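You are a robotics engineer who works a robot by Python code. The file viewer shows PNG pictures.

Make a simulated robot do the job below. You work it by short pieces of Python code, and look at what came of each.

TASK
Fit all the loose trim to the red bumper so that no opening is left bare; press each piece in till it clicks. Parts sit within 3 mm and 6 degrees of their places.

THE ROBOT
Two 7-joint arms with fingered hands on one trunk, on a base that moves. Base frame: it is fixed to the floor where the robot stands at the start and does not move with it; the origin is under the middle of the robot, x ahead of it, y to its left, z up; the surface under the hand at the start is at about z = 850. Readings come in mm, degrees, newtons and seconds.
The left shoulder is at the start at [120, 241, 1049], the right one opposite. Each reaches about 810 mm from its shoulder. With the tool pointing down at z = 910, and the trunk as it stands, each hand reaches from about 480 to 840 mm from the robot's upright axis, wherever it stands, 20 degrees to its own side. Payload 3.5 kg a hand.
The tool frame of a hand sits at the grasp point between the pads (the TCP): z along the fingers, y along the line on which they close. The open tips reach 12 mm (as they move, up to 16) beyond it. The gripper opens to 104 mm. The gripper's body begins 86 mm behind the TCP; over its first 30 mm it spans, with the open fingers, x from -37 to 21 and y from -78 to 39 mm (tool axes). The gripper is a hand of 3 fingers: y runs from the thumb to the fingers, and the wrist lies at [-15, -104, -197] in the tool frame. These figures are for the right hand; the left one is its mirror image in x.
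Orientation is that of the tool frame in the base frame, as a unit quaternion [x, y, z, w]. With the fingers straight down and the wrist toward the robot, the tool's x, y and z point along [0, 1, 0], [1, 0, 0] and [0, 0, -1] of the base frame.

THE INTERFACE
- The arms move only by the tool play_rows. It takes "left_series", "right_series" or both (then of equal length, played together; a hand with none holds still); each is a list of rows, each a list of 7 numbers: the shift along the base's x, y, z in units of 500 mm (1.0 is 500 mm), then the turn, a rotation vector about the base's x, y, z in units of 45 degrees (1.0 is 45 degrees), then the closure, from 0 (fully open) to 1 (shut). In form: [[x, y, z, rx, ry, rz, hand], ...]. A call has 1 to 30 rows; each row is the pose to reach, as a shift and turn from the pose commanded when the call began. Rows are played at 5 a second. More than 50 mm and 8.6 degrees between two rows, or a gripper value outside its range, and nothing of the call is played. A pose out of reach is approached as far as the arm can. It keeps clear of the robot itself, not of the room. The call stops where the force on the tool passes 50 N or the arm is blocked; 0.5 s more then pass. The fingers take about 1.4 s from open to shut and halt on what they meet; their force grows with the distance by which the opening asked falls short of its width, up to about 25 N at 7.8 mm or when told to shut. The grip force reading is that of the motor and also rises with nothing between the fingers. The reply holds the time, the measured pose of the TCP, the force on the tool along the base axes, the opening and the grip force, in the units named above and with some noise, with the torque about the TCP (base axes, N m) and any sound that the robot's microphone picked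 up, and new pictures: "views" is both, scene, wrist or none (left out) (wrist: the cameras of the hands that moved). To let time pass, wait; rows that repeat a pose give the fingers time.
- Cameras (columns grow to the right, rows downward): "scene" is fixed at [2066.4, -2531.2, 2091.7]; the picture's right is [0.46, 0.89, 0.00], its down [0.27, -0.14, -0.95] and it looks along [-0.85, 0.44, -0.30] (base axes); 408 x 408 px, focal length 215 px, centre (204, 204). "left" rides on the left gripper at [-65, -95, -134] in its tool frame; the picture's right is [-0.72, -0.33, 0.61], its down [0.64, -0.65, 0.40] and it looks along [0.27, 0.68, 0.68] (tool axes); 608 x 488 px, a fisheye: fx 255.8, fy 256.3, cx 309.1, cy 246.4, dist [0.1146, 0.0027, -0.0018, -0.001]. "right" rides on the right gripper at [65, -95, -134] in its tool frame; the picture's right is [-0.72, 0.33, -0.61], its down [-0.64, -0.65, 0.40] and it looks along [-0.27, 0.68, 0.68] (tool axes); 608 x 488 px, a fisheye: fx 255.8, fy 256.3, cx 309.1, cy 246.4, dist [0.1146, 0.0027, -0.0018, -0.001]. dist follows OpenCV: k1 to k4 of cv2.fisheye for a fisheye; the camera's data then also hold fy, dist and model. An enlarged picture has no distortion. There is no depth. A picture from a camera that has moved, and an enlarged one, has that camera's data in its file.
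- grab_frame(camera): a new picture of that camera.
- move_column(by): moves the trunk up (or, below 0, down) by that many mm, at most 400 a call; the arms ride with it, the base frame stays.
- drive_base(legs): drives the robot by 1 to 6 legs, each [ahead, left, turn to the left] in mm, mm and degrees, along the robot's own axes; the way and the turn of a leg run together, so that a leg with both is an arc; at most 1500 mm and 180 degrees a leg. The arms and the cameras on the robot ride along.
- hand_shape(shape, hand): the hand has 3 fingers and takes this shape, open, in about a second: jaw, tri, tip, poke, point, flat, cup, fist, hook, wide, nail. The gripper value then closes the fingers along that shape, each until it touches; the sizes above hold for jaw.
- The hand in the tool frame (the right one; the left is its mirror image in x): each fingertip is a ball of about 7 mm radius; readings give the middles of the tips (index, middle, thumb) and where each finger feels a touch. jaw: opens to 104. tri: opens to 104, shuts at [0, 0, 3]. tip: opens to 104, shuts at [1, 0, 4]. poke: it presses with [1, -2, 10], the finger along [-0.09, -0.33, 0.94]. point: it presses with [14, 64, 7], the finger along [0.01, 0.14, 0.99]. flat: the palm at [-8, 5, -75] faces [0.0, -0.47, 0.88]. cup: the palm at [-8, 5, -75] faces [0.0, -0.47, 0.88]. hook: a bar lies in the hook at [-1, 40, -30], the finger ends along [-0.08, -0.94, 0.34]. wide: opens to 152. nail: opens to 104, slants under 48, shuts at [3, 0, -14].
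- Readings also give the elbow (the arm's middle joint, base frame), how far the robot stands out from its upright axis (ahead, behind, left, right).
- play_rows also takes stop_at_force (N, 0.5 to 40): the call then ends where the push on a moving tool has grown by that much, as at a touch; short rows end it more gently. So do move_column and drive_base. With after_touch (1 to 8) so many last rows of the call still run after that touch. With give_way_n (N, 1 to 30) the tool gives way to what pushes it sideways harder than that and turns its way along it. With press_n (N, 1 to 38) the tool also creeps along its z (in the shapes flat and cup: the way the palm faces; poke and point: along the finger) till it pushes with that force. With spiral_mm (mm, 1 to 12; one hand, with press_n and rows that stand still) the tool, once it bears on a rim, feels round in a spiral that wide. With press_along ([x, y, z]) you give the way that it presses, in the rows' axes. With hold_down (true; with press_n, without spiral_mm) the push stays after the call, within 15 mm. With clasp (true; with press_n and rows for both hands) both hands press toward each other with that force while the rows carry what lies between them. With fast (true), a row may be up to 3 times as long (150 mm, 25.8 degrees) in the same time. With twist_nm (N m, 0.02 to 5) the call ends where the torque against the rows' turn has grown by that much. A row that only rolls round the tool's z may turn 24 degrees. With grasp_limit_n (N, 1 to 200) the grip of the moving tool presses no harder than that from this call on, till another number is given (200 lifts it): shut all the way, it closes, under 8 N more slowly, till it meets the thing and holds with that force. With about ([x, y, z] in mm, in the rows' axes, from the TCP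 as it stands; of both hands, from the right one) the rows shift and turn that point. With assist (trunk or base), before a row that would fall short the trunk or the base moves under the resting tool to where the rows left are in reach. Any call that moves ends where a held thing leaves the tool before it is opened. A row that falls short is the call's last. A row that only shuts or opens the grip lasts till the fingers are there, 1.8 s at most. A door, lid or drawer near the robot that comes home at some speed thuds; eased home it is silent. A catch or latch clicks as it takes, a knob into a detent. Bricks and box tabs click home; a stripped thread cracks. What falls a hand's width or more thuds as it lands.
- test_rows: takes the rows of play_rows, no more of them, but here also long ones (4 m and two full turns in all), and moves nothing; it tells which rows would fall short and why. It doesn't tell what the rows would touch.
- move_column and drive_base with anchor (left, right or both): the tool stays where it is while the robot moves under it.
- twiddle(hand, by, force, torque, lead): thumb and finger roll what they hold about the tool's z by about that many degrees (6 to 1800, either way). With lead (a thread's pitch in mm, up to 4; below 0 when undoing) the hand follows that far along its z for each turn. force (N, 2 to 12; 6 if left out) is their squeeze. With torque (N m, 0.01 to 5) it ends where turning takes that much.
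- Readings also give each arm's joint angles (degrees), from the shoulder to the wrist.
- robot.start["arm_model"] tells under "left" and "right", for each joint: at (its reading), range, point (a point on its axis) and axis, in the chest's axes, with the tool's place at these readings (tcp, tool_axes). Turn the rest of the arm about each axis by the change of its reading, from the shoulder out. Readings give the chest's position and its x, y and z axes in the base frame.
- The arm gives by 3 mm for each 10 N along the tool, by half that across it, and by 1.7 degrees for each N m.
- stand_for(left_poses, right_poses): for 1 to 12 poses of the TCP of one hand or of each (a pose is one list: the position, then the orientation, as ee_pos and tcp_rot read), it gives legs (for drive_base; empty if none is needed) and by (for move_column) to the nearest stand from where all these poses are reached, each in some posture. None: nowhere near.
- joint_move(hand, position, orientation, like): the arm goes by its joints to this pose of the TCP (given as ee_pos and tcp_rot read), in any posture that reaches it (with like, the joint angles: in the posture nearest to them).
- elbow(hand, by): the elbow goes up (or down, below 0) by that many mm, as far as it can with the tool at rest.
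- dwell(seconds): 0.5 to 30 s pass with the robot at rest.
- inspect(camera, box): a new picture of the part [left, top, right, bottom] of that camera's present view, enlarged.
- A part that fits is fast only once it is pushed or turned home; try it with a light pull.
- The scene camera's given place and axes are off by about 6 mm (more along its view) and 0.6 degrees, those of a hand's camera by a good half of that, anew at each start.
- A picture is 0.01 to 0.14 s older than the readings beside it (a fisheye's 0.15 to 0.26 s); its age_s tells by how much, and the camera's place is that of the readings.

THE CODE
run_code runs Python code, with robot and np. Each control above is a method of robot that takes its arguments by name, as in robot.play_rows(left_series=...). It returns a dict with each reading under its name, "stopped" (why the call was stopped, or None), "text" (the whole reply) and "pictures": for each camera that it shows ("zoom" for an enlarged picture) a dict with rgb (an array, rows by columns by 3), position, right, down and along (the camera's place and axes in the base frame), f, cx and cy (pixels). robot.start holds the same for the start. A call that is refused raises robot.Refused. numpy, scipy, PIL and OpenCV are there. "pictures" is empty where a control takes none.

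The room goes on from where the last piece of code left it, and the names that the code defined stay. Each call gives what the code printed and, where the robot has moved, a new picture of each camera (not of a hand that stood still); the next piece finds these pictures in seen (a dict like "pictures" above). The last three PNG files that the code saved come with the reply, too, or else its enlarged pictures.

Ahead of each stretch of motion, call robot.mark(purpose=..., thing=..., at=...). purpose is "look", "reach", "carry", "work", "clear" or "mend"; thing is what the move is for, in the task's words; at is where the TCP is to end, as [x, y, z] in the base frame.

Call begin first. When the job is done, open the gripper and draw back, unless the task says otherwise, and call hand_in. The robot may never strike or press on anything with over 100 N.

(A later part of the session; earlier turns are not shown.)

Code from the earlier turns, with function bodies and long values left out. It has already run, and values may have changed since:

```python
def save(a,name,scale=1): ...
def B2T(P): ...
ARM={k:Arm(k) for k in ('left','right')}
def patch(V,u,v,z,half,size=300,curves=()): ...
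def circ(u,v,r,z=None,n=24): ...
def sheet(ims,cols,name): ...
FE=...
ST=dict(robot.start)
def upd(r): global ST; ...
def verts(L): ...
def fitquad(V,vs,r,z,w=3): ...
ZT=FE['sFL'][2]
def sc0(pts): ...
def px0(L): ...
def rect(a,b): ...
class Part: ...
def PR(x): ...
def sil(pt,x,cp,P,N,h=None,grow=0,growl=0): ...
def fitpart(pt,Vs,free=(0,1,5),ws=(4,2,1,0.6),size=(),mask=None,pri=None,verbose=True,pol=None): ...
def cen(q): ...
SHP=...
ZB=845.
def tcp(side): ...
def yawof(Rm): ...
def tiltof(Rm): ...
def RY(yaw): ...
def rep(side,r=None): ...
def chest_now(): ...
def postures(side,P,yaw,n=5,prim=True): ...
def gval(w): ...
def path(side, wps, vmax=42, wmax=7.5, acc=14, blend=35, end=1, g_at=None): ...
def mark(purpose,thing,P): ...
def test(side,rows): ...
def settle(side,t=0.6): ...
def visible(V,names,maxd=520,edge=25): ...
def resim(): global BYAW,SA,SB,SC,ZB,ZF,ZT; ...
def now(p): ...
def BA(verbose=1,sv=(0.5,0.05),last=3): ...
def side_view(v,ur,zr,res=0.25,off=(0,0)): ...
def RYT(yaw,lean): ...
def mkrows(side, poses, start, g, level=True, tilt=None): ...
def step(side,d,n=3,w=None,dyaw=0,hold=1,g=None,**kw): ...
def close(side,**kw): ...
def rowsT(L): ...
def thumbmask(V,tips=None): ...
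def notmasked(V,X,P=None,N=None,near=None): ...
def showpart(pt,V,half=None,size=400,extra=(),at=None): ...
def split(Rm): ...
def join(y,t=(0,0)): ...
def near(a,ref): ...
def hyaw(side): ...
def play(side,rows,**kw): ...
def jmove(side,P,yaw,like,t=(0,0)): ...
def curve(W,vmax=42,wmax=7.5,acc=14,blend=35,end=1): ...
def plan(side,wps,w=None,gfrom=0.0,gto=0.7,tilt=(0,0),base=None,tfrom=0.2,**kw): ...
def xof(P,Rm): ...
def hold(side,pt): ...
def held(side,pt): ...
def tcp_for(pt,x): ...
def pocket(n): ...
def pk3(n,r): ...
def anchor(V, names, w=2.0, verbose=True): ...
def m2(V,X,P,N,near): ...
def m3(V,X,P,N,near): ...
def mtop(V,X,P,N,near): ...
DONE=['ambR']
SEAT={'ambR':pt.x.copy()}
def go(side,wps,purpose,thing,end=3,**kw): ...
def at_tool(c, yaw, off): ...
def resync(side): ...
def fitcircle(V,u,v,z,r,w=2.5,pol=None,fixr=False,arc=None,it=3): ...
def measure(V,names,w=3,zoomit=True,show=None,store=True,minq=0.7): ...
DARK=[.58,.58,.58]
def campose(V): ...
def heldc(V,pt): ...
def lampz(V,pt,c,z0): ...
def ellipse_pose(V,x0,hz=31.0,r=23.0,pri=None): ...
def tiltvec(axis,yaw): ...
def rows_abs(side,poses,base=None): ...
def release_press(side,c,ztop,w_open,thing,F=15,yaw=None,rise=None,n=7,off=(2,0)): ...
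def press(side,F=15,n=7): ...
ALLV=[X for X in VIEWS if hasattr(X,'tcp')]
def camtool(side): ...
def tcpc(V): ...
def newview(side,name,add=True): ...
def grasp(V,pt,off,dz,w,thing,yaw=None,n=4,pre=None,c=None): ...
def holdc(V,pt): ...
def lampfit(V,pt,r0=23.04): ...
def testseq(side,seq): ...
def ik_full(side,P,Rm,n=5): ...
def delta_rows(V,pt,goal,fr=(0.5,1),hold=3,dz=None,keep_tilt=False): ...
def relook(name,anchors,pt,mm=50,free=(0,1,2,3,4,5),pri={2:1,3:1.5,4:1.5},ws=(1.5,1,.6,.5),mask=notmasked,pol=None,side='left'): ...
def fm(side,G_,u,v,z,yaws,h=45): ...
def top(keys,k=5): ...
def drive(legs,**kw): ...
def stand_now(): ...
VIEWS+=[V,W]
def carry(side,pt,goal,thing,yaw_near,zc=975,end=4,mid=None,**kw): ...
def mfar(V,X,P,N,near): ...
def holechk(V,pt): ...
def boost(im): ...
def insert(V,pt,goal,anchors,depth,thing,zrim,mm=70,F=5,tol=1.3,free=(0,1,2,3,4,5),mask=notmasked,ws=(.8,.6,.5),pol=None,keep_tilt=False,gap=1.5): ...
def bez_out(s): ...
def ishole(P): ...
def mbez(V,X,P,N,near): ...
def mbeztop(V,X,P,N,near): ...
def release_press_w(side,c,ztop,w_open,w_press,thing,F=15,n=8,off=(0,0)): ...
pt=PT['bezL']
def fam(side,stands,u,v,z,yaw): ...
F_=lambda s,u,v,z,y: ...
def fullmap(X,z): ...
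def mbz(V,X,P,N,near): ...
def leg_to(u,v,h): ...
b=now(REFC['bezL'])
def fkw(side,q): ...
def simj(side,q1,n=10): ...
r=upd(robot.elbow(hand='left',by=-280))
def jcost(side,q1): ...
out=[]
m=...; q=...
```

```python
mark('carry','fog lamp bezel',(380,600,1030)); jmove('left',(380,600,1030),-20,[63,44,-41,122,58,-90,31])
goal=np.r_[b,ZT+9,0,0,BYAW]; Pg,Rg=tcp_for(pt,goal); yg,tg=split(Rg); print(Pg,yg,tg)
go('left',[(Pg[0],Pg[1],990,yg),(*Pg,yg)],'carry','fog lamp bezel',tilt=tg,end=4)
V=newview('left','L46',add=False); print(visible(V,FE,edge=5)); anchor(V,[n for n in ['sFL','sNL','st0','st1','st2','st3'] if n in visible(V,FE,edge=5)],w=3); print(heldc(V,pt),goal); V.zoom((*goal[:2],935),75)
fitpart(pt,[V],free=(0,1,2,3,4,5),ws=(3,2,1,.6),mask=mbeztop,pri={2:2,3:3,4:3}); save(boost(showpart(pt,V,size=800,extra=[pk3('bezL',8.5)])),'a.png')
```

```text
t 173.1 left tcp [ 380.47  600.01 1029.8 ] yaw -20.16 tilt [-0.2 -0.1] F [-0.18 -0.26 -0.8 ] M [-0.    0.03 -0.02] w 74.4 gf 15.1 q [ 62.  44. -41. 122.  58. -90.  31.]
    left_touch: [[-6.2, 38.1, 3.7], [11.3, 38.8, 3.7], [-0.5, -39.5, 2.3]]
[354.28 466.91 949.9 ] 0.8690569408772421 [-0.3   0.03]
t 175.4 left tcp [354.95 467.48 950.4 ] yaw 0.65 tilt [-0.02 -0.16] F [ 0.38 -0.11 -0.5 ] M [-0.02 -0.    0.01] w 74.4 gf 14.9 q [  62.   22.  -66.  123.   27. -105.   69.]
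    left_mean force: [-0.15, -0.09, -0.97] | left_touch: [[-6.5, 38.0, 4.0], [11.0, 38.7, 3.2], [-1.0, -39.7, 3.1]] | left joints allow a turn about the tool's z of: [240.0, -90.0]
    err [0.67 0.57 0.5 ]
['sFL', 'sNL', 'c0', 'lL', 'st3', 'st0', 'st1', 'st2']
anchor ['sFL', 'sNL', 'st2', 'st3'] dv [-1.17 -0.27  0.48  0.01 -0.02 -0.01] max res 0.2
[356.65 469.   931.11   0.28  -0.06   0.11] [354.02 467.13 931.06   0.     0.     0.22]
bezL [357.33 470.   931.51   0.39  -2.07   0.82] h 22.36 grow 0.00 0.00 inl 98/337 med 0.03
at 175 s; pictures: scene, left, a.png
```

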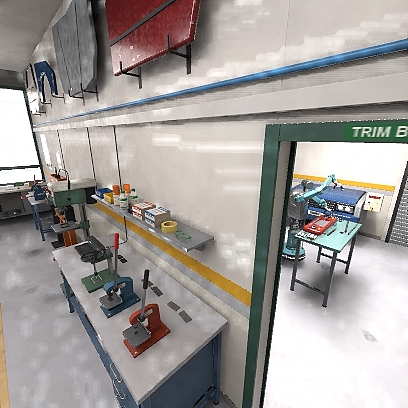

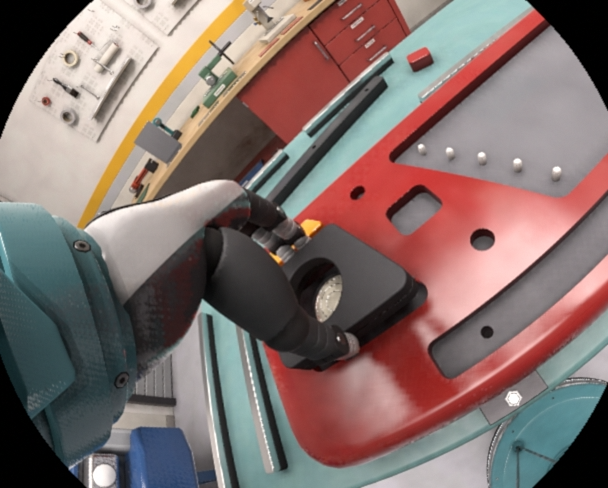

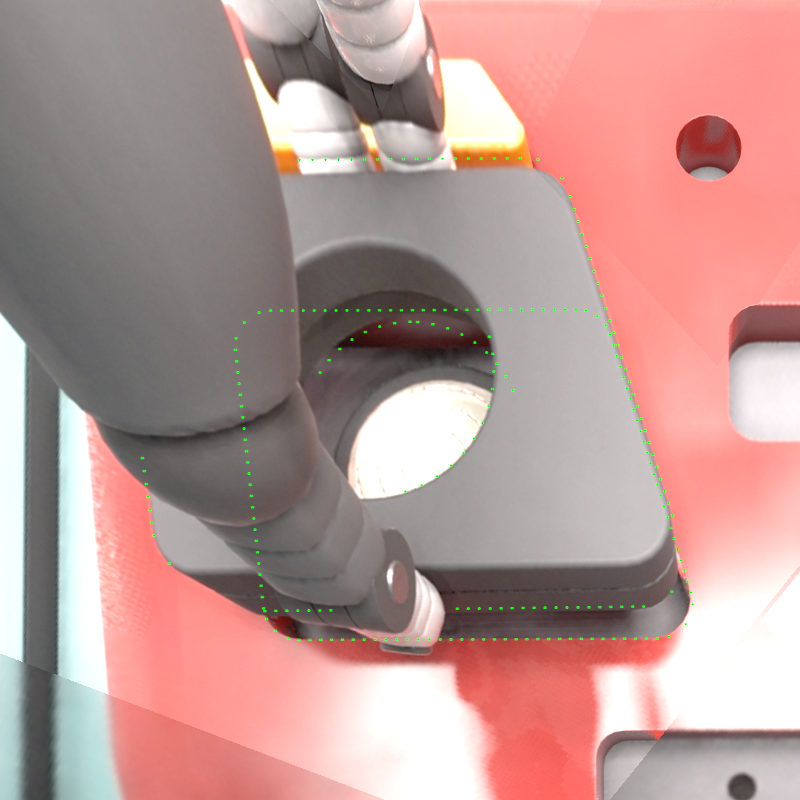

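```python
import inspect as _i
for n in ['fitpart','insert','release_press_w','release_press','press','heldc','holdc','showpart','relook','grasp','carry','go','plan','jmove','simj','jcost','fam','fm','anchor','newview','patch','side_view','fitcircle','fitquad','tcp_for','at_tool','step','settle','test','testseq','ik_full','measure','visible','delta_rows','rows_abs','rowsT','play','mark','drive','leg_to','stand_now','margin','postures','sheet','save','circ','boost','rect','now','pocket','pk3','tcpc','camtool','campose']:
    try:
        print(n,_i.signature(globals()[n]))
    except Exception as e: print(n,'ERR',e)
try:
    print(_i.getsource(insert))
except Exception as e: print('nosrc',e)
print(pt.pose, pt.vs, pt.r, pt.h)
print(heldc('left',pt) if False else '')
```

```text
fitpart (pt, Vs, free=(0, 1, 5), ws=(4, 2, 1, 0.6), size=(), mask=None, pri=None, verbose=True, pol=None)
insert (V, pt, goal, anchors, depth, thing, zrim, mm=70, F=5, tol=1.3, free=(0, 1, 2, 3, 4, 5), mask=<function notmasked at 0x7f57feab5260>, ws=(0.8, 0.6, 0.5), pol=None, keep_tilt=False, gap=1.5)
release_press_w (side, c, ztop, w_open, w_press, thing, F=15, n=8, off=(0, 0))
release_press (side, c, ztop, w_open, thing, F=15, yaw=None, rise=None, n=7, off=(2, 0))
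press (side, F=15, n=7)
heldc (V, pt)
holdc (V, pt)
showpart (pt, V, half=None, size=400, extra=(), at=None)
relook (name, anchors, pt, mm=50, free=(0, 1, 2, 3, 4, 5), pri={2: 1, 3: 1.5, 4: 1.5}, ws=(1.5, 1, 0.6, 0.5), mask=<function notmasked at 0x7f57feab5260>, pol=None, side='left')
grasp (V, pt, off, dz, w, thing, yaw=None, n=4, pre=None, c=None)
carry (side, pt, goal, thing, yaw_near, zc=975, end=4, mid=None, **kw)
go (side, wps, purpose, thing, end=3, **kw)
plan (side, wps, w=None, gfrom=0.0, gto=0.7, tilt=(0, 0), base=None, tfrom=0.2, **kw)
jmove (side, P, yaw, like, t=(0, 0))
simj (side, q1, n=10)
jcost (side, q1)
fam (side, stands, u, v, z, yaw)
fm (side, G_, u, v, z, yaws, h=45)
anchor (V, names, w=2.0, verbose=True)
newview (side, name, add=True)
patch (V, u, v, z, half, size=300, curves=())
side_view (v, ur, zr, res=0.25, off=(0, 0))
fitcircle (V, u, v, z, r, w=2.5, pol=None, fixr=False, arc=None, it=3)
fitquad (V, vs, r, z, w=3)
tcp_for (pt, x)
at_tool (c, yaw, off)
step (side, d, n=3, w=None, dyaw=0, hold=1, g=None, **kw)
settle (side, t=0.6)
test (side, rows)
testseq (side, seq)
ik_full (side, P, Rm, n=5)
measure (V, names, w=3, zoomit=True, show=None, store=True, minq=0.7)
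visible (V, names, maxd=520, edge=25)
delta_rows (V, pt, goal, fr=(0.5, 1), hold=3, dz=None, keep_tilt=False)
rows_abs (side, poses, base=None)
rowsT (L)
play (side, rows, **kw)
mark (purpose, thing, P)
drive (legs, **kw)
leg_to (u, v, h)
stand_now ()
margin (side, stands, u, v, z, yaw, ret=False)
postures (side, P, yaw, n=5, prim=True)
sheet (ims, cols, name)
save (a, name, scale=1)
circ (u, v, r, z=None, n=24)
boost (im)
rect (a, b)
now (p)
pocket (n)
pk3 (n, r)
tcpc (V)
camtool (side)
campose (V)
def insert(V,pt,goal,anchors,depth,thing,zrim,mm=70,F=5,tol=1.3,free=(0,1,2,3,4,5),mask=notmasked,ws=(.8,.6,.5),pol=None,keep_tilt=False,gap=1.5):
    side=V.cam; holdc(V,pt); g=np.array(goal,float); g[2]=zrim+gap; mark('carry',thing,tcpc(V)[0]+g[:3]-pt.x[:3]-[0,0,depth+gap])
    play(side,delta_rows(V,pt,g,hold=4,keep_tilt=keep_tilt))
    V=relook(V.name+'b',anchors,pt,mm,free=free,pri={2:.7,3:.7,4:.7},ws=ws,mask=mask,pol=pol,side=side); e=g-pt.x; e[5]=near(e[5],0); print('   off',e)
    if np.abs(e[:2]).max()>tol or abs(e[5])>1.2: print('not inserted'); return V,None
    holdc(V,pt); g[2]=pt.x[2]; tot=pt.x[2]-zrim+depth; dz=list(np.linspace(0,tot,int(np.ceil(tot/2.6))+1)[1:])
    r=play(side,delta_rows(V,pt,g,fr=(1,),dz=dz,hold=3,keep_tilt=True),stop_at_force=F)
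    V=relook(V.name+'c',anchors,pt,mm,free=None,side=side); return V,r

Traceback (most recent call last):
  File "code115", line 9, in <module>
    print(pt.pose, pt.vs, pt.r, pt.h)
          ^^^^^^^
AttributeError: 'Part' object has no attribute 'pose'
at 175 s; pictures: none, as the robot has not moved
```

```python
x=heldc(V,pt).copy(); print(x)
pt.x=x+[-1,0,0,0,0,1]
fitpart(pt,[V],free=(0,1,5),ws=(1.2,.8,.5),mask=mbeztop)
save(showpart(pt,V,size=800,extra=[pk3('bezL',8.5)] if 'bezL' in SHP else []),'a.png')
save(patch(V,pt.x[0],pt.x[1],pt.x[2]+pt.h/2,87,800),'b.png')
```

```text
[356.65 469.   931.11   0.28  -0.06   0.11]
bezL [356.35 469.8  931.11   0.28  -0.06   0.67] h 22.36 grow 0.00 0.00 inl 87/337 med 0.07
at 175 s; pictures: a.png, b.png
```

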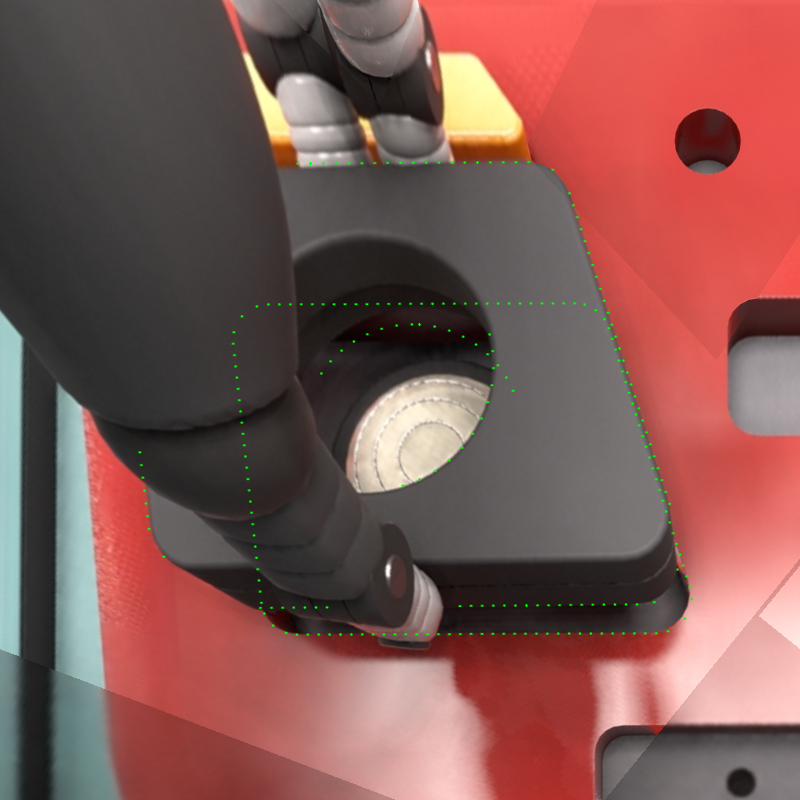

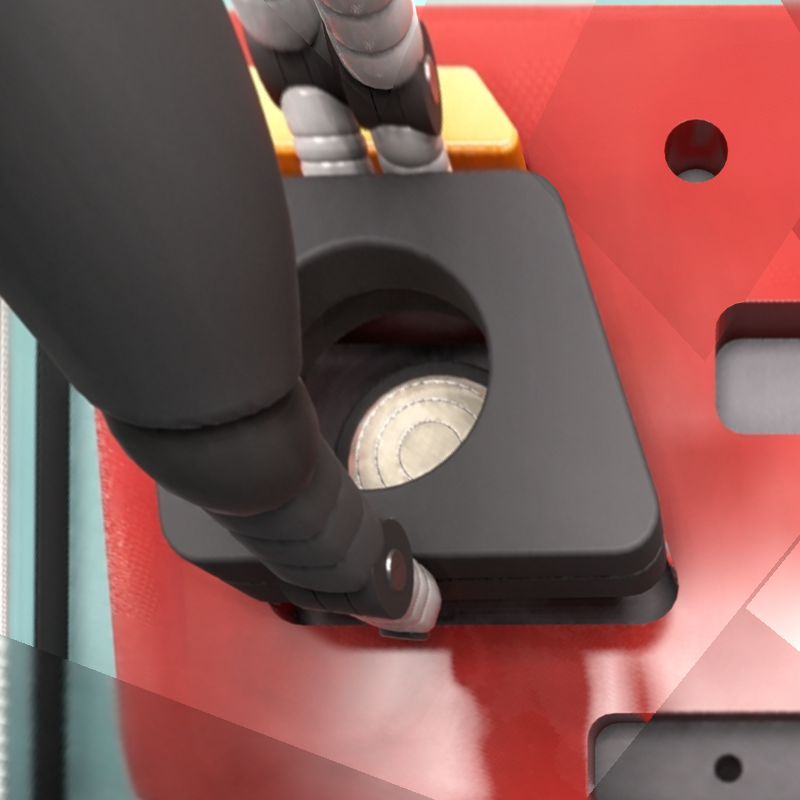

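```python
V,r=insert(V,pt,goal,['sFL','sNL','st2'],7,'fog lamp bezel',ZT,free=(0,1,5),mask=mbeztop,gap=1.6,ws=(1.2,.8,.5))
print(pt.x)
save(showpart(pt,V,size=800,extra=[pk3('bezL',8.5)]),'a.png')
```

```text
in hand [ 1.17 -0.46 18.86] yaw -0.09
   delta [-2.32 -2.59 -7.44] [-0.28  0.06 -0.45]
t 176.7 left tcp [351.74 465.83 942.5 ] yaw 0.71 tilt [-0.44  0.39] F [ 0.72  0.31 -0.7 ] M [-0.01  0.01  0.01] w 74.3 gf 14.9 q [  61.   22.  -66.  124.   27. -105.   70.]
    left_mean force: [0.37, -0.05, -0.63] | left_touch: [[-5.8, 37.8, 3.4], [11.4, 38.5, 4.9], [-0.2, -39.7, 3.0]] | left joints allow a turn about the tool's z of: [240.0, -90.0]
    err [-0.22  1.5   0.04]
anchor ['sFL', 'sNL', 'st2'] dv [ 0.03 -0.29  0.66 -0.03  0.04  0.01] max res 0.7
pred [352.41 466.43 924.11  -0.07   0.26   0.63]
bezL [352.27 466.58 924.11  -0.07   0.26   0.18] h 22.36 grow 0.00 0.00 inl 113/337 med 0.04
   off [ 1.75  0.55 -0.45  0.07 -0.26  0.04]
not inserted
[352.27 466.58 924.11  -0.07   0.26   0.18]
at 177 s; pictures: scene, left, a.png
```

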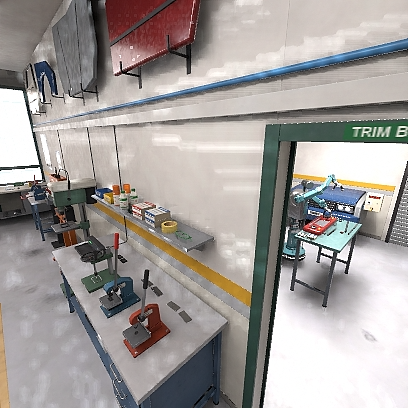

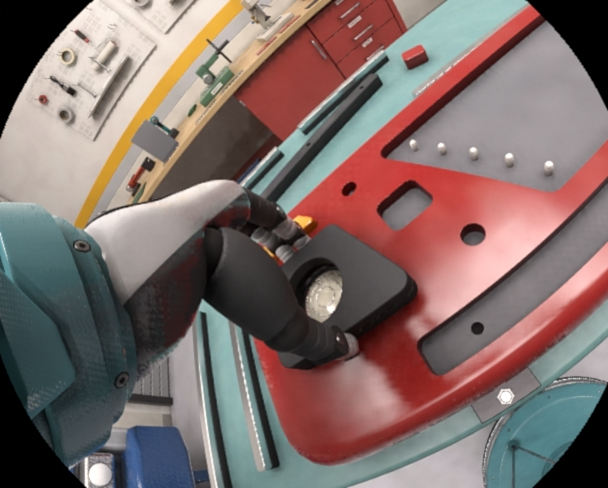

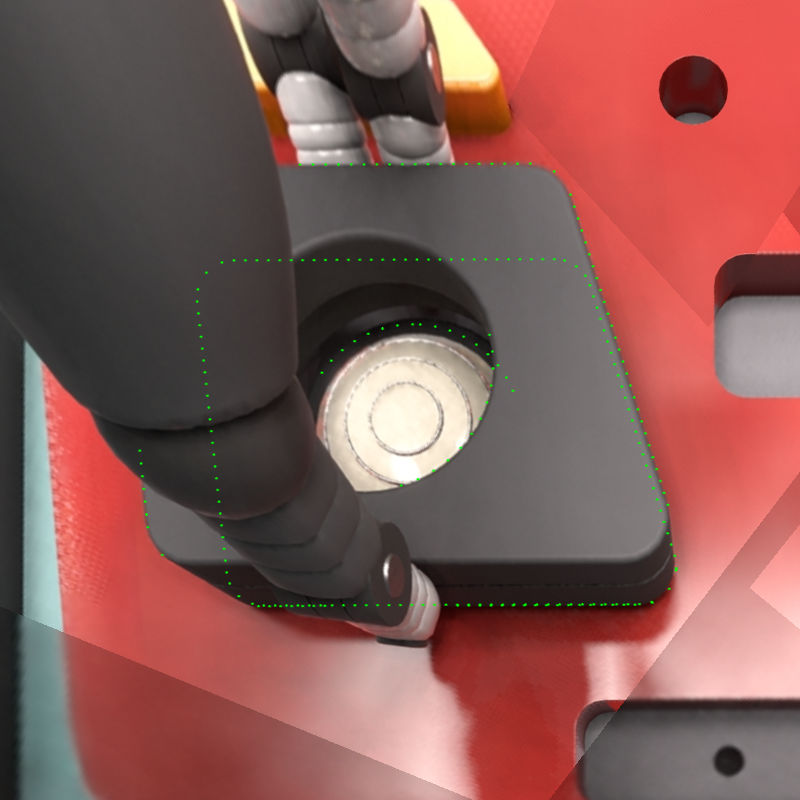

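```python
def sink(V,pt,goal,anchors,depth,zrim,mm=70,F=5,fr=(1,1)):
    side=V.cam; holdc(V,pt); g=np.array(goal,float); g[2]=pt.x[2]; tot=pt.x[2]-zrim+depth; dz=list(np.linspace(0,tot,int(np.ceil(tot/2.6))+1)[1:])
    r=play(side,delta_rows(V,pt,g,fr=fr,dz=dz,hold=3,keep_tilt=True),stop_at_force=F)
    V=relook(V.name+'c',anchors,pt,mm,free=None,side=side); return V,r
V,r=sink(V,pt,goal,['sFL','sNL','st2'],7,ZT)
save(showpart(pt,V,size=800,extra=[pk3('bezL',8.5)]),'a.png')
```

```text
in hand [ 1.31 -0.56 18.84] yaw -0.54
   delta [ 1.75  0.55 -0.  ] [0.   0.   0.04]
t 178.7 left tcp [353.81 466.46 933.4 ] yaw 0.71 tilt [-0.46  0.23] F [-0.08  0.44  1.  ] M [ 0.04 -0.05  0.02] w 74.5 gf 15.0 q [  60.   22.  -67.  123.   26. -103.   69.]
    left_mean force: [-0.06, -0.08, 0.74] | left_touch: [[-5.8, 38.2, 4.2], [10.6, 40.1, 6.0], [0.2, -40.2, 3.1]] | left joints allow a turn about the tool's z of: [240.0, -90.0]
    err [ 0.1   1.59 -0.01]
anchor ['sFL', 'sNL', 'st2'] dv [-0.22 -1.31 -0.15 -0.04  0.   -0.03] max res 0.7
pred [354.39 466.75 915.02   0.     0.14   0.17]
at 179 s; pictures: scene, left, a.png
```

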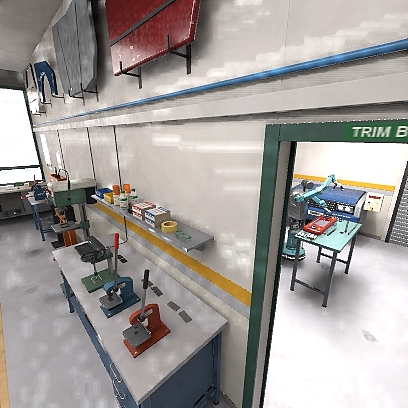

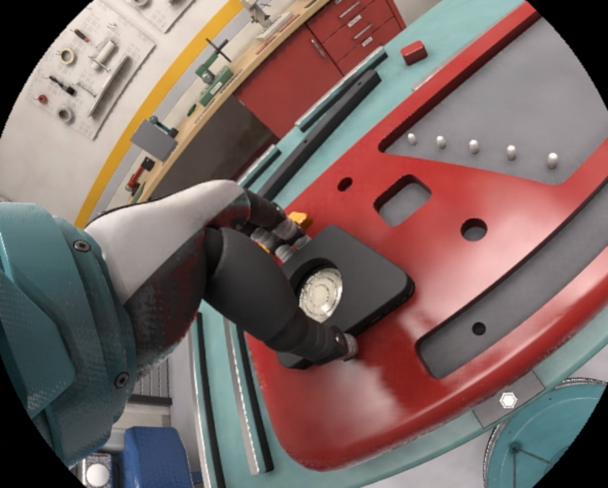

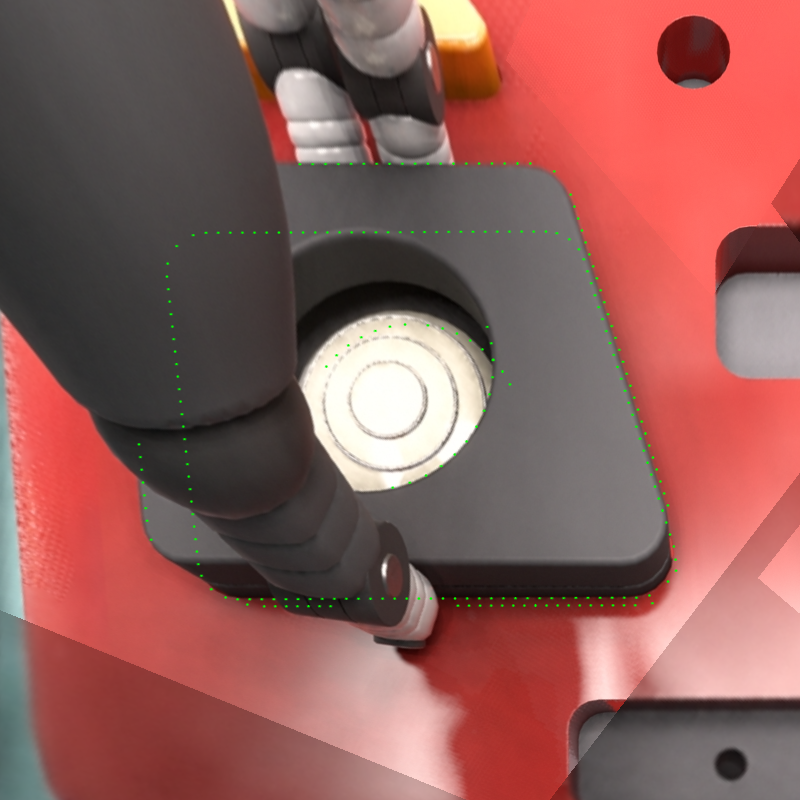

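```python
r=release_press_w('left',np.array(goal[:2])+[0,1],937,85,47,'fog lamp bezel',F=20,n=9)
print(r['text'][-600:])
```

```text
t 182.2 left tcp [351.73 468.23 953.2 ] yaw 0.07 tilt [ 0. -0.] F [ 0.53 -0.68 -0.1 ] M [ 0.01 -0.01  0.01] w 46.9 gf 0.0 q [  62.   22.  -65.  124.   28. -106.   69.]
    left_mean force: [-0.12, 0.03, -0.03] | left joints allow a turn about the tool's z of: [240.0, -90.0]
    err [-2.29  0.1  -0.3 ]
   tips [[-5.2, 30.0, 4.6], [10.9, 30.5, 4.8], [-0.5, -31.3, 3.0]]
t 184.4 left tcp [352.65 468.89 943.7 ] yaw 0.23 tilt [-0.37 -0.27] F [-1.5   2.32 21.9 ] M [-0.07  0.4   0.02] w 47.2 gf 0.1 q [  60.   22.  -65.  124.   26. -104.   68.]
    left_mean force: [-0.81, 0.91, 14.53] | left_touch: [[-9.7, 31.6, 11.9], [10.1, 28.2, 12.3], [-4.0, -36.3, 12.1]] | left joints allow a turn about the tool's z of: [240.0, -90.0] | heard: snap
    err [-1.37  0.76 -9.8 ]
   tips [[-5.2, 30.0, 4.6], [10.9, 30.5, 4.8], [0.3, -32.1, 3.0]]
, -0.02, 0.01]
right_grip_width: 103.6
right_gripper_force: 0.0
right_shape: jaw
right_fingertips: [[6.3, 58.1, 3.3], [-11.3, 58.8, 3.8], [-0.1, -58.3, 2.2]]
right_joint angles: [126.1, -11.3, -47.4, 48.4, 51.6, -115.0, 47.7]
right_elbow: [172.8, 311.7, 1358.4]
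left joints allow a turn about the tool's z of: [240.0, -90.0]
trunk travel left (down, up): [-298.0, 456.0]
robot x, y, heading: [-179.8, 330.2, 23.9]
stands out: [584.0, 240.0, 396.0, 302.0]
chest position: [-138.6, 350.6, 1203.4]
chest axes: [[0.9073, 0.4004, -0.1281], [-0.4038, 0.9149, -0.0001], [0.1172, 0.0518, 0.9918]]
heard: snap
at 184 s; pictures: scene, left
```

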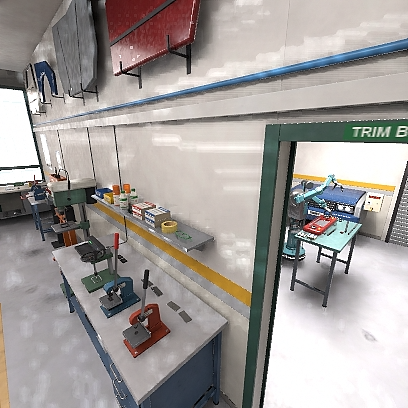

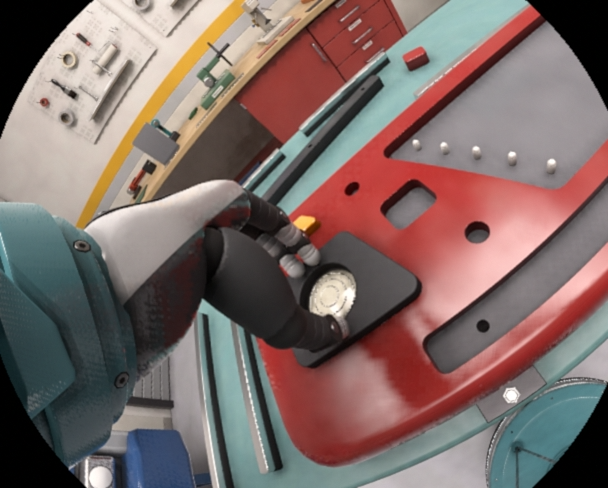

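```python
V=newview('left','L47'); anchor(V,['sFL','sNL','st2','c0','c1'])
pt.x=np.array([354.02,467.13,ZF,0,0,BYAW]); V.zoom((354,467,925),70)
fitpart(pt,[V],free=(0,1,2,3,4),ws=(1.5,.8,.5),mask=mbeztop,pri={0:.2,1:.2})
save(showpart(pt,V,size=700),'a.png'); print(SEAT,DONE)
ims=[]
for u,v in [(329,290),(353,301),(377,312),(402,323),(426,334)]:
    V.zoom((u,v,ZF+4),14); ims.append(patch(V,u,v,ZF,16,300))
sheet(ims,5,'b.png'); print(V.pos())
```

```text
anchor ['sFL', 'sNL', 'st2', 'c0'] dv [-0.19 -0.81  0.2   0.03  0.02  0.  ] max res 0.5
bezL [354.01 467.22 910.14   0.27  -0.18   0.22] h 22.36 grow 0.00 0.00 inl 105/337 med 0.04
{'ambR': array([435.98, -87.4 , 910.11,   0.95,   0.  ,   0.11]), 'lampR': array([356.  , -75.04, 890.2 ,  -0.28,  -0.65,   0.  ]), 'lampL': array([354.05, 469.26, 890.14,   0.05,   0.05,   0.  ]), 'ambL': array([432.04, 481.45, 910.37,  -0.75,   0.  ,   0.22]), 'bezR': array([355.8 , -72.88, 909.92,   0.04,  -0.41,   0.25])} ['ambR', 'lampR', 'lampL', 'ambL', 'bezR']
[ 253.64  406.62 1079.61]
at 184 s; pictures: a.png, b.png
```

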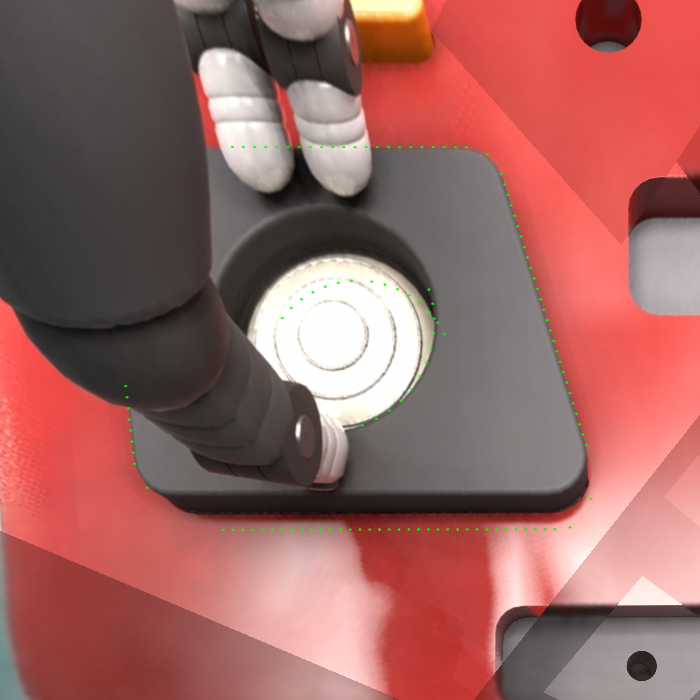

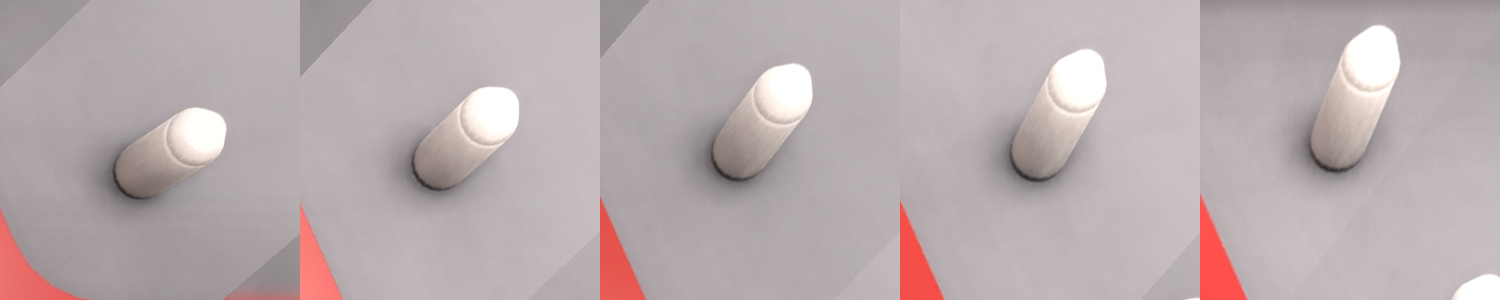

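```python
SEAT['bezL']=pt.x.copy(); DONE.append('bezL')
def fitpin(V,u,v,w=2.0,r=3.0,fixr=False):
    cp=V.pos(); a=np.degrees(np.arctan2(cp[1]-v,cp[0]-u))
    c=fitcircle(V,u,v,ZF,r,w,pol=DARK,arc=(a-75,a+75),fixr=True,it=3)
    if not fixr: c=fitcircle(V,c[0],c[1],ZF,r,0.6,pol=DARK,arc=(a-85,a+85),it=2)
    return c
ims=[];PINL=[]
for u,v in [(326.8,290.9),(351,301.2),(375.9,312.3),(399.8,324),(425,335.2)]:
    c=fitpin(V,u,v,1.2); print(np.round(c,2)); PINL.append(c[:3])
    ims.append(patch(V,c[0]+4,c[1]-3,ZF,11,400,[circ(*c[:3]),circ(c[0],c[1],c[2],ZF+8),circ(c[0],c[1],1.2,ZF+13)]))
sheet(ims,3,'b.png')
VRa=newview('right','R8',add=False); save(VRa.full['rgb'],'a.png',1.5)
```

```text
[326.99 290.78   3.47   0.02   1.  ]
[351.95 301.96   3.43   0.01   1.  ]
[376.99 313.07   3.46   0.03   1.  ]
[402.   324.19   3.48   0.01   1.  ]
[427.08 335.33   3.55   0.04   1.  ]
at 184 s; pictures: b.png, a.png
```

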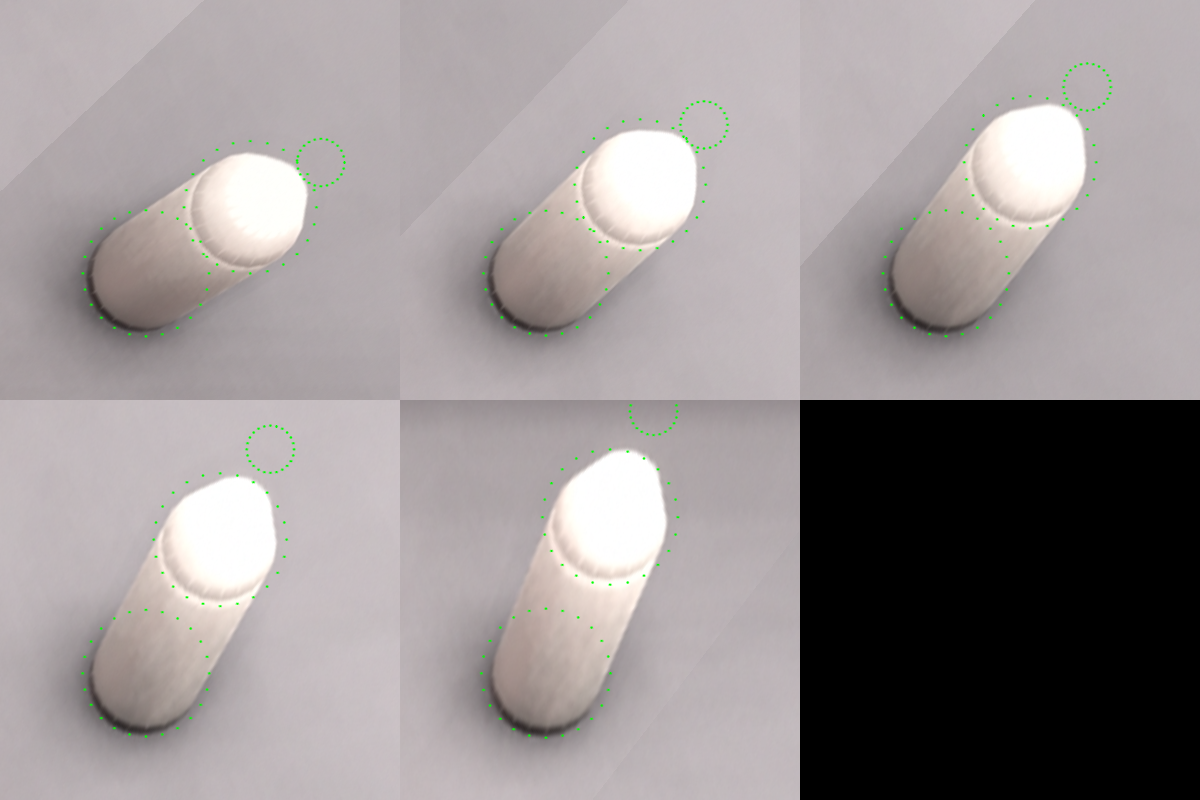

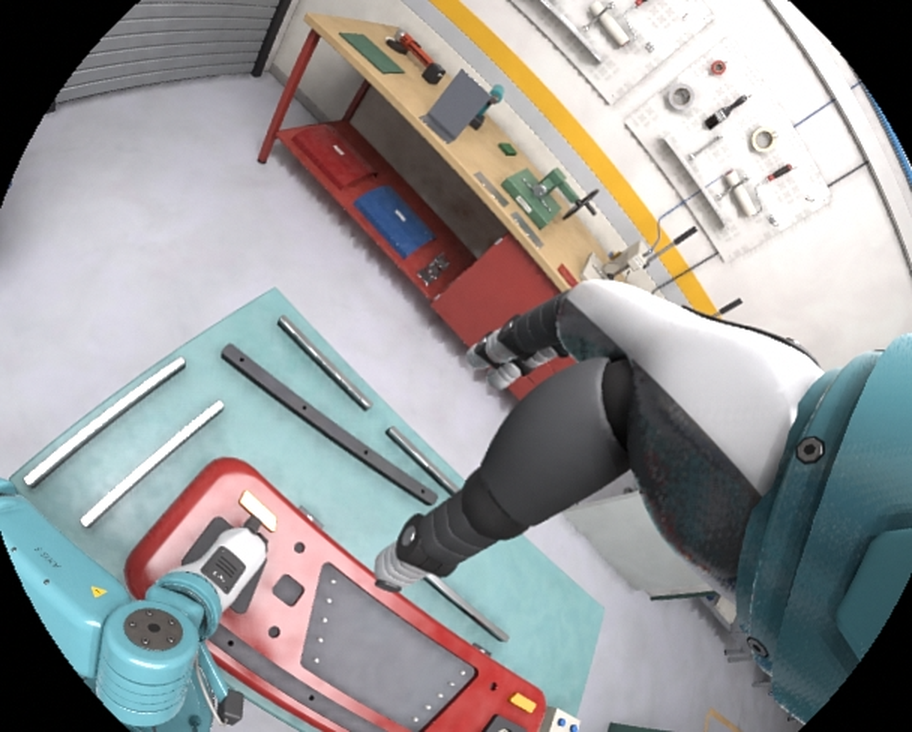

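```python
VR8=VRa
nm=visible(VR8,['sFL','sNL','sFR','sNR','c0','c1','c2','c3','st0','st1','st2','st3'],maxd=900); print(nm)
anchor(VR8,nm); print(VR8.pos())
for c in [(393,725),(393,630),(713,570),(716,293),(543,105)]:
    pass
for u in (280,390,500):
    for v in (630,725): VR8.zoom((u,v,865),75)
for u,v in [(715,660),(713,570),(712,480),(716,380),(716,293),(716,200),(543,230),(543,105),(543,-30),(596,690),(610,600),(630,474),(650,350),(665,260)]: VR8.zoom((u,v,865),75)
save(VR8.map(870,(220,760),(-80,780),0.7),'a.png')
```

```text
['sFL', 'sNL', 'sFR', 'c0', 'st0', 'st1', 'st2', 'st3']
anchor ['sFL', 'sNL', 'sFR', 'c0', 'st0', 'st1', 'st2', 'st3'] dv [-0.28  0.01 -0.07 -0.   -0.02  0.05] max res 0.3
[ 322.29  517.56 1491.73]
at 184 s; pictures: a.png
```

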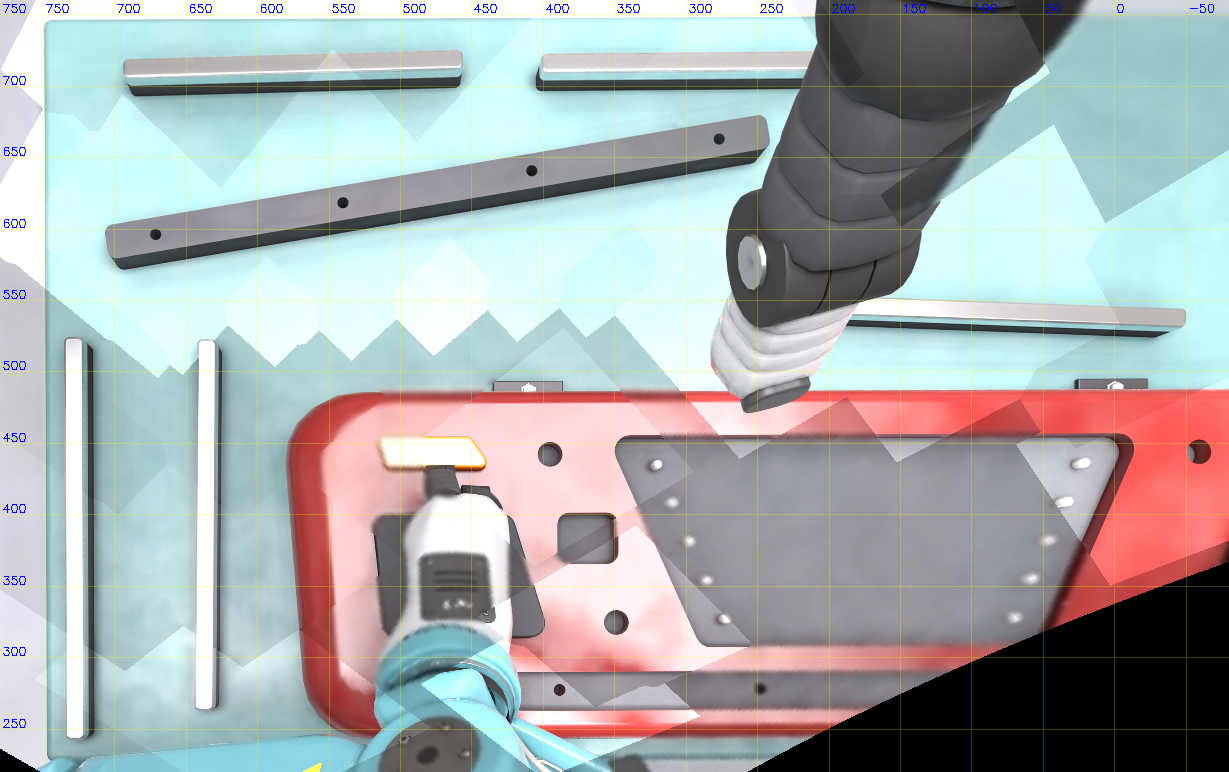

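```python
print([(X.name,X.pos().round()) for X in ALLV[:12]]); print([(X.name,X.pos().round(),len(X.ps)) for X in VIEWS])
def mk(name,w,L,h,pose,r=2,f=1.0,fb=0.5):
    p=Part(name,rect(w,L),r,h,pose,f=f,fb=fb); return p
SL={'A':mk('A',13,300,20,[543,103,ZB,0,0,-2]),'E':mk('E',13,279,20,[384,727,ZB,0,0,-90]),'D':mk('D',13,258,20,[393,636,ZB,0,0,-90.3]),'C':mk('C',13,236,20,[715.5,575,ZB,0,0,1.5]),'B':mk('B',13,213,20,[717.5,294,ZB,0,0,0.3]),'strip':mk('strip',24,470,20,[629.8,474.1,ZB,0,0,9.6],r=5)}
print(SL['A'].vs)
ims=[]
for n in 'EDC':
    p=SL[n]; e=PR(p.x)[:2,1]*np.abs(p.vs[:,1]).max()
    for s in (1,-1):
        c=p.x[:2]+s*e; VR8.zoom((*c,865),25); ims.append(showpart(p,VR8,half=20,size=400,at=c))
sheet(ims,3,'a.png')
```

```text
[('L2', array([ 446.,  350., 1120.])), ('L3', array([ 445.,  347., 1005.])), ('L7', array([ 352., -157., 1092.])), ('R2', array([ 426.,  -27., 1492.])), ('L13', array([ 461.,  -53., 1038.])), ('L15', array([ 263.,    3., 1077.])), ('L26', array([ 578., -107., 1041.])), ('L27', array([ 581., -103., 1016.])), ('L28', array([ 253.,  520., 1081.])), ('L29', array([ 251.,  519., 1080.])), ('L30', array([ 251.,  519., 1067.])), ('L31', array([ 247.,  518., 1073.]))]
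[('L0', array([ 341.,  261., 1297.]), 54), ('R0', array([ 426.,  -26., 1341.]), 38), ('L1', array([ 341.,  261., 1447.]), 22), ('R1', array([ 427.,  -27., 1492.]), 17), ('L2', array([ 446.,  350., 1120.]), 7), ('L3', array([ 445.,  347., 1005.]), 4), ('L7', array([ 352., -157., 1092.]), 7), ('R2', array([ 426.,  -27., 1492.]), 8), ('L13', array([ 461.,  -53., 1038.]), 6), ('L15', array([ 263.,    3., 1077.]), 8), ('L26', array([ 578., -107., 1041.]), 3), ('L28', array([ 253.,  520., 1081.]), 6), ('L32', array([ 454.,  466., 1024.]), 5), ('L34', array([ 531.,  548., 1087.]), 2), ('L39', array([ 705.,  297., 1144.]), 7), ('R7', array([ 381., -194., 1492.]), 7), ('L40', array([ 536., -145., 1032.]), 2), ('L44', array([ 649.,  198., 1036.]), 4), ('L47', array([ 254.,  407., 1080.]), 10)]
[[   6.5  150. ]
 [   6.5 -150. ]
 [  -6.5 -150. ]
 [  -6.5  150. ]]
at 184 s; pictures: a.png
```

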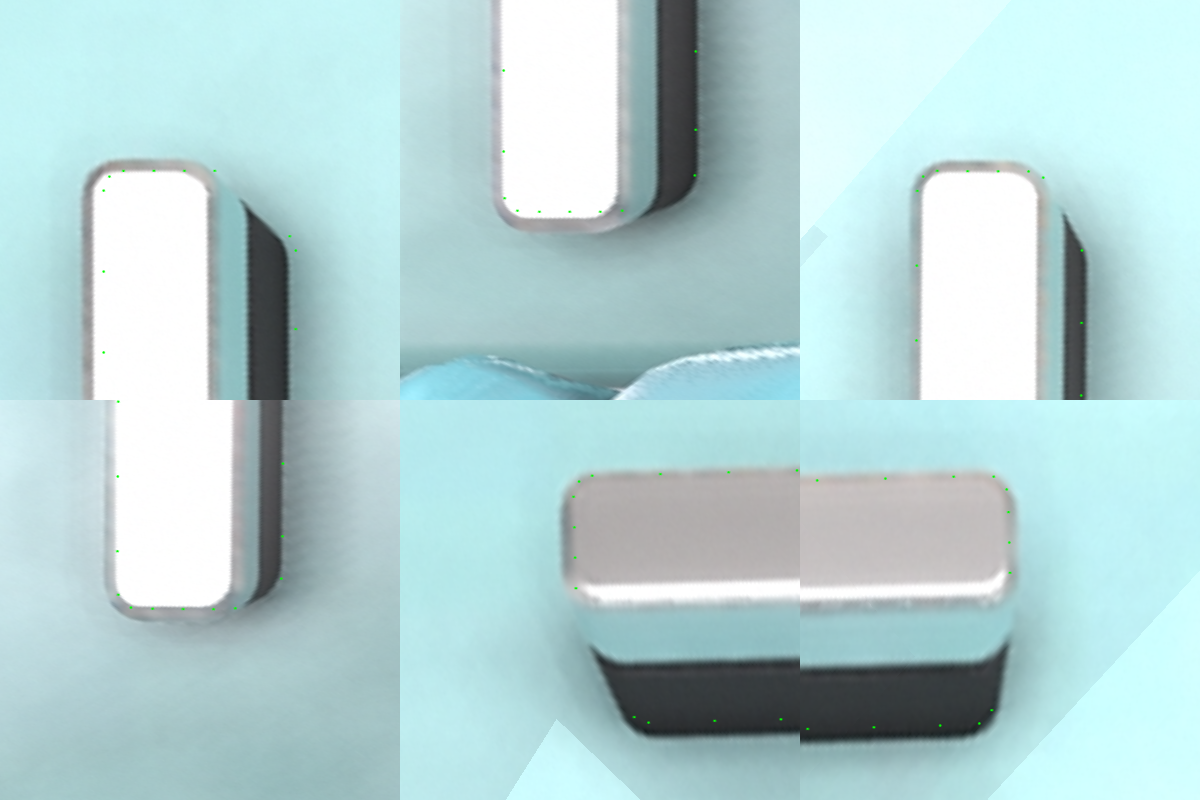

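```python
VN={X.name:X for X in VIEWS}; VN['R8']=VR8
for n in 'ABCDE':
    p=SL[n]; L=np.abs(p.vs[:,1]).max()*2+2; p.vs=rect(14,L); p.r=4; p.h=21; p.f=1.5; p.fb=0.5
use={'A':['L0','L1','R0','R1','R8'],'B':['L0','L1','L39','R8','R1'],'C':['L0','L1','L39','R8'],'D':['L0','L1','R8','L28'],'E':['L0','L1','R8','L28'],'strip':['L0','L1','L39','R8']}
ims=[]
for n,p in SL.items():
    Vs=[VN[k] for k in use[n]]
    fitpart(p,Vs,free=(0,1,5),ws=(3,2,1,.7),size=('h','grow','growl'),mask=notmasked); print('   size',p.vs[0]*2)
for n,ks in (('B',['L39','R8']),('A',['L0','R0']),('D',['L0','R8']),('strip',['L39','R8'])):
    p=SL[n]; e=PR(p.x)[:2,1]*(np.abs(p.vs[:,1]).max()-8)
    for k in ks:
        for s in (1,-1):
            c=p.x[:2]+s*e; ims.append(showpart(p,VN[k],half=26,size=300,at=c))
sheet(ims,4,'a.png')
```

```text
A [542.11 102.91 850.23   0.     0.    -2.12] h 22.59 grow -0.73 0.39 inl 390/810 med 0.17
   size [ 12.54 301.31]
E [383.28 726.77 850.23   0.     0.   -89.81] h 24.32 grow -0.99 -0.56 inl 244/648 med 0.10
   size [ 12.01 277.88]
D [392.41 635.51 850.23   0.     0.   -90.45] h 23.47 grow -0.74 -0.35 inl 312/648 med 0.11
   size [ 12.52 257.83]
C [714.43 575.09 850.23   0.     0.     1.54] h 21.93 grow -0.07 -0.21 inl 256/648 med 0.09
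   size [ 13.86 237.45]
B [715.34 293.66 850.23   0.     0.     0.46] h 24.09 grow -0.80 0.87 inl 458/810 med 0.07
   size [ 12.4  215.14]
strip [629.62 474.12 850.23   0.     0.     9.6 ] h 20.26 grow 0.14 -0.10 inl 485/696 med 0.05
   size [ 24.28 470.08]
at 184 s; pictures: a.png
```

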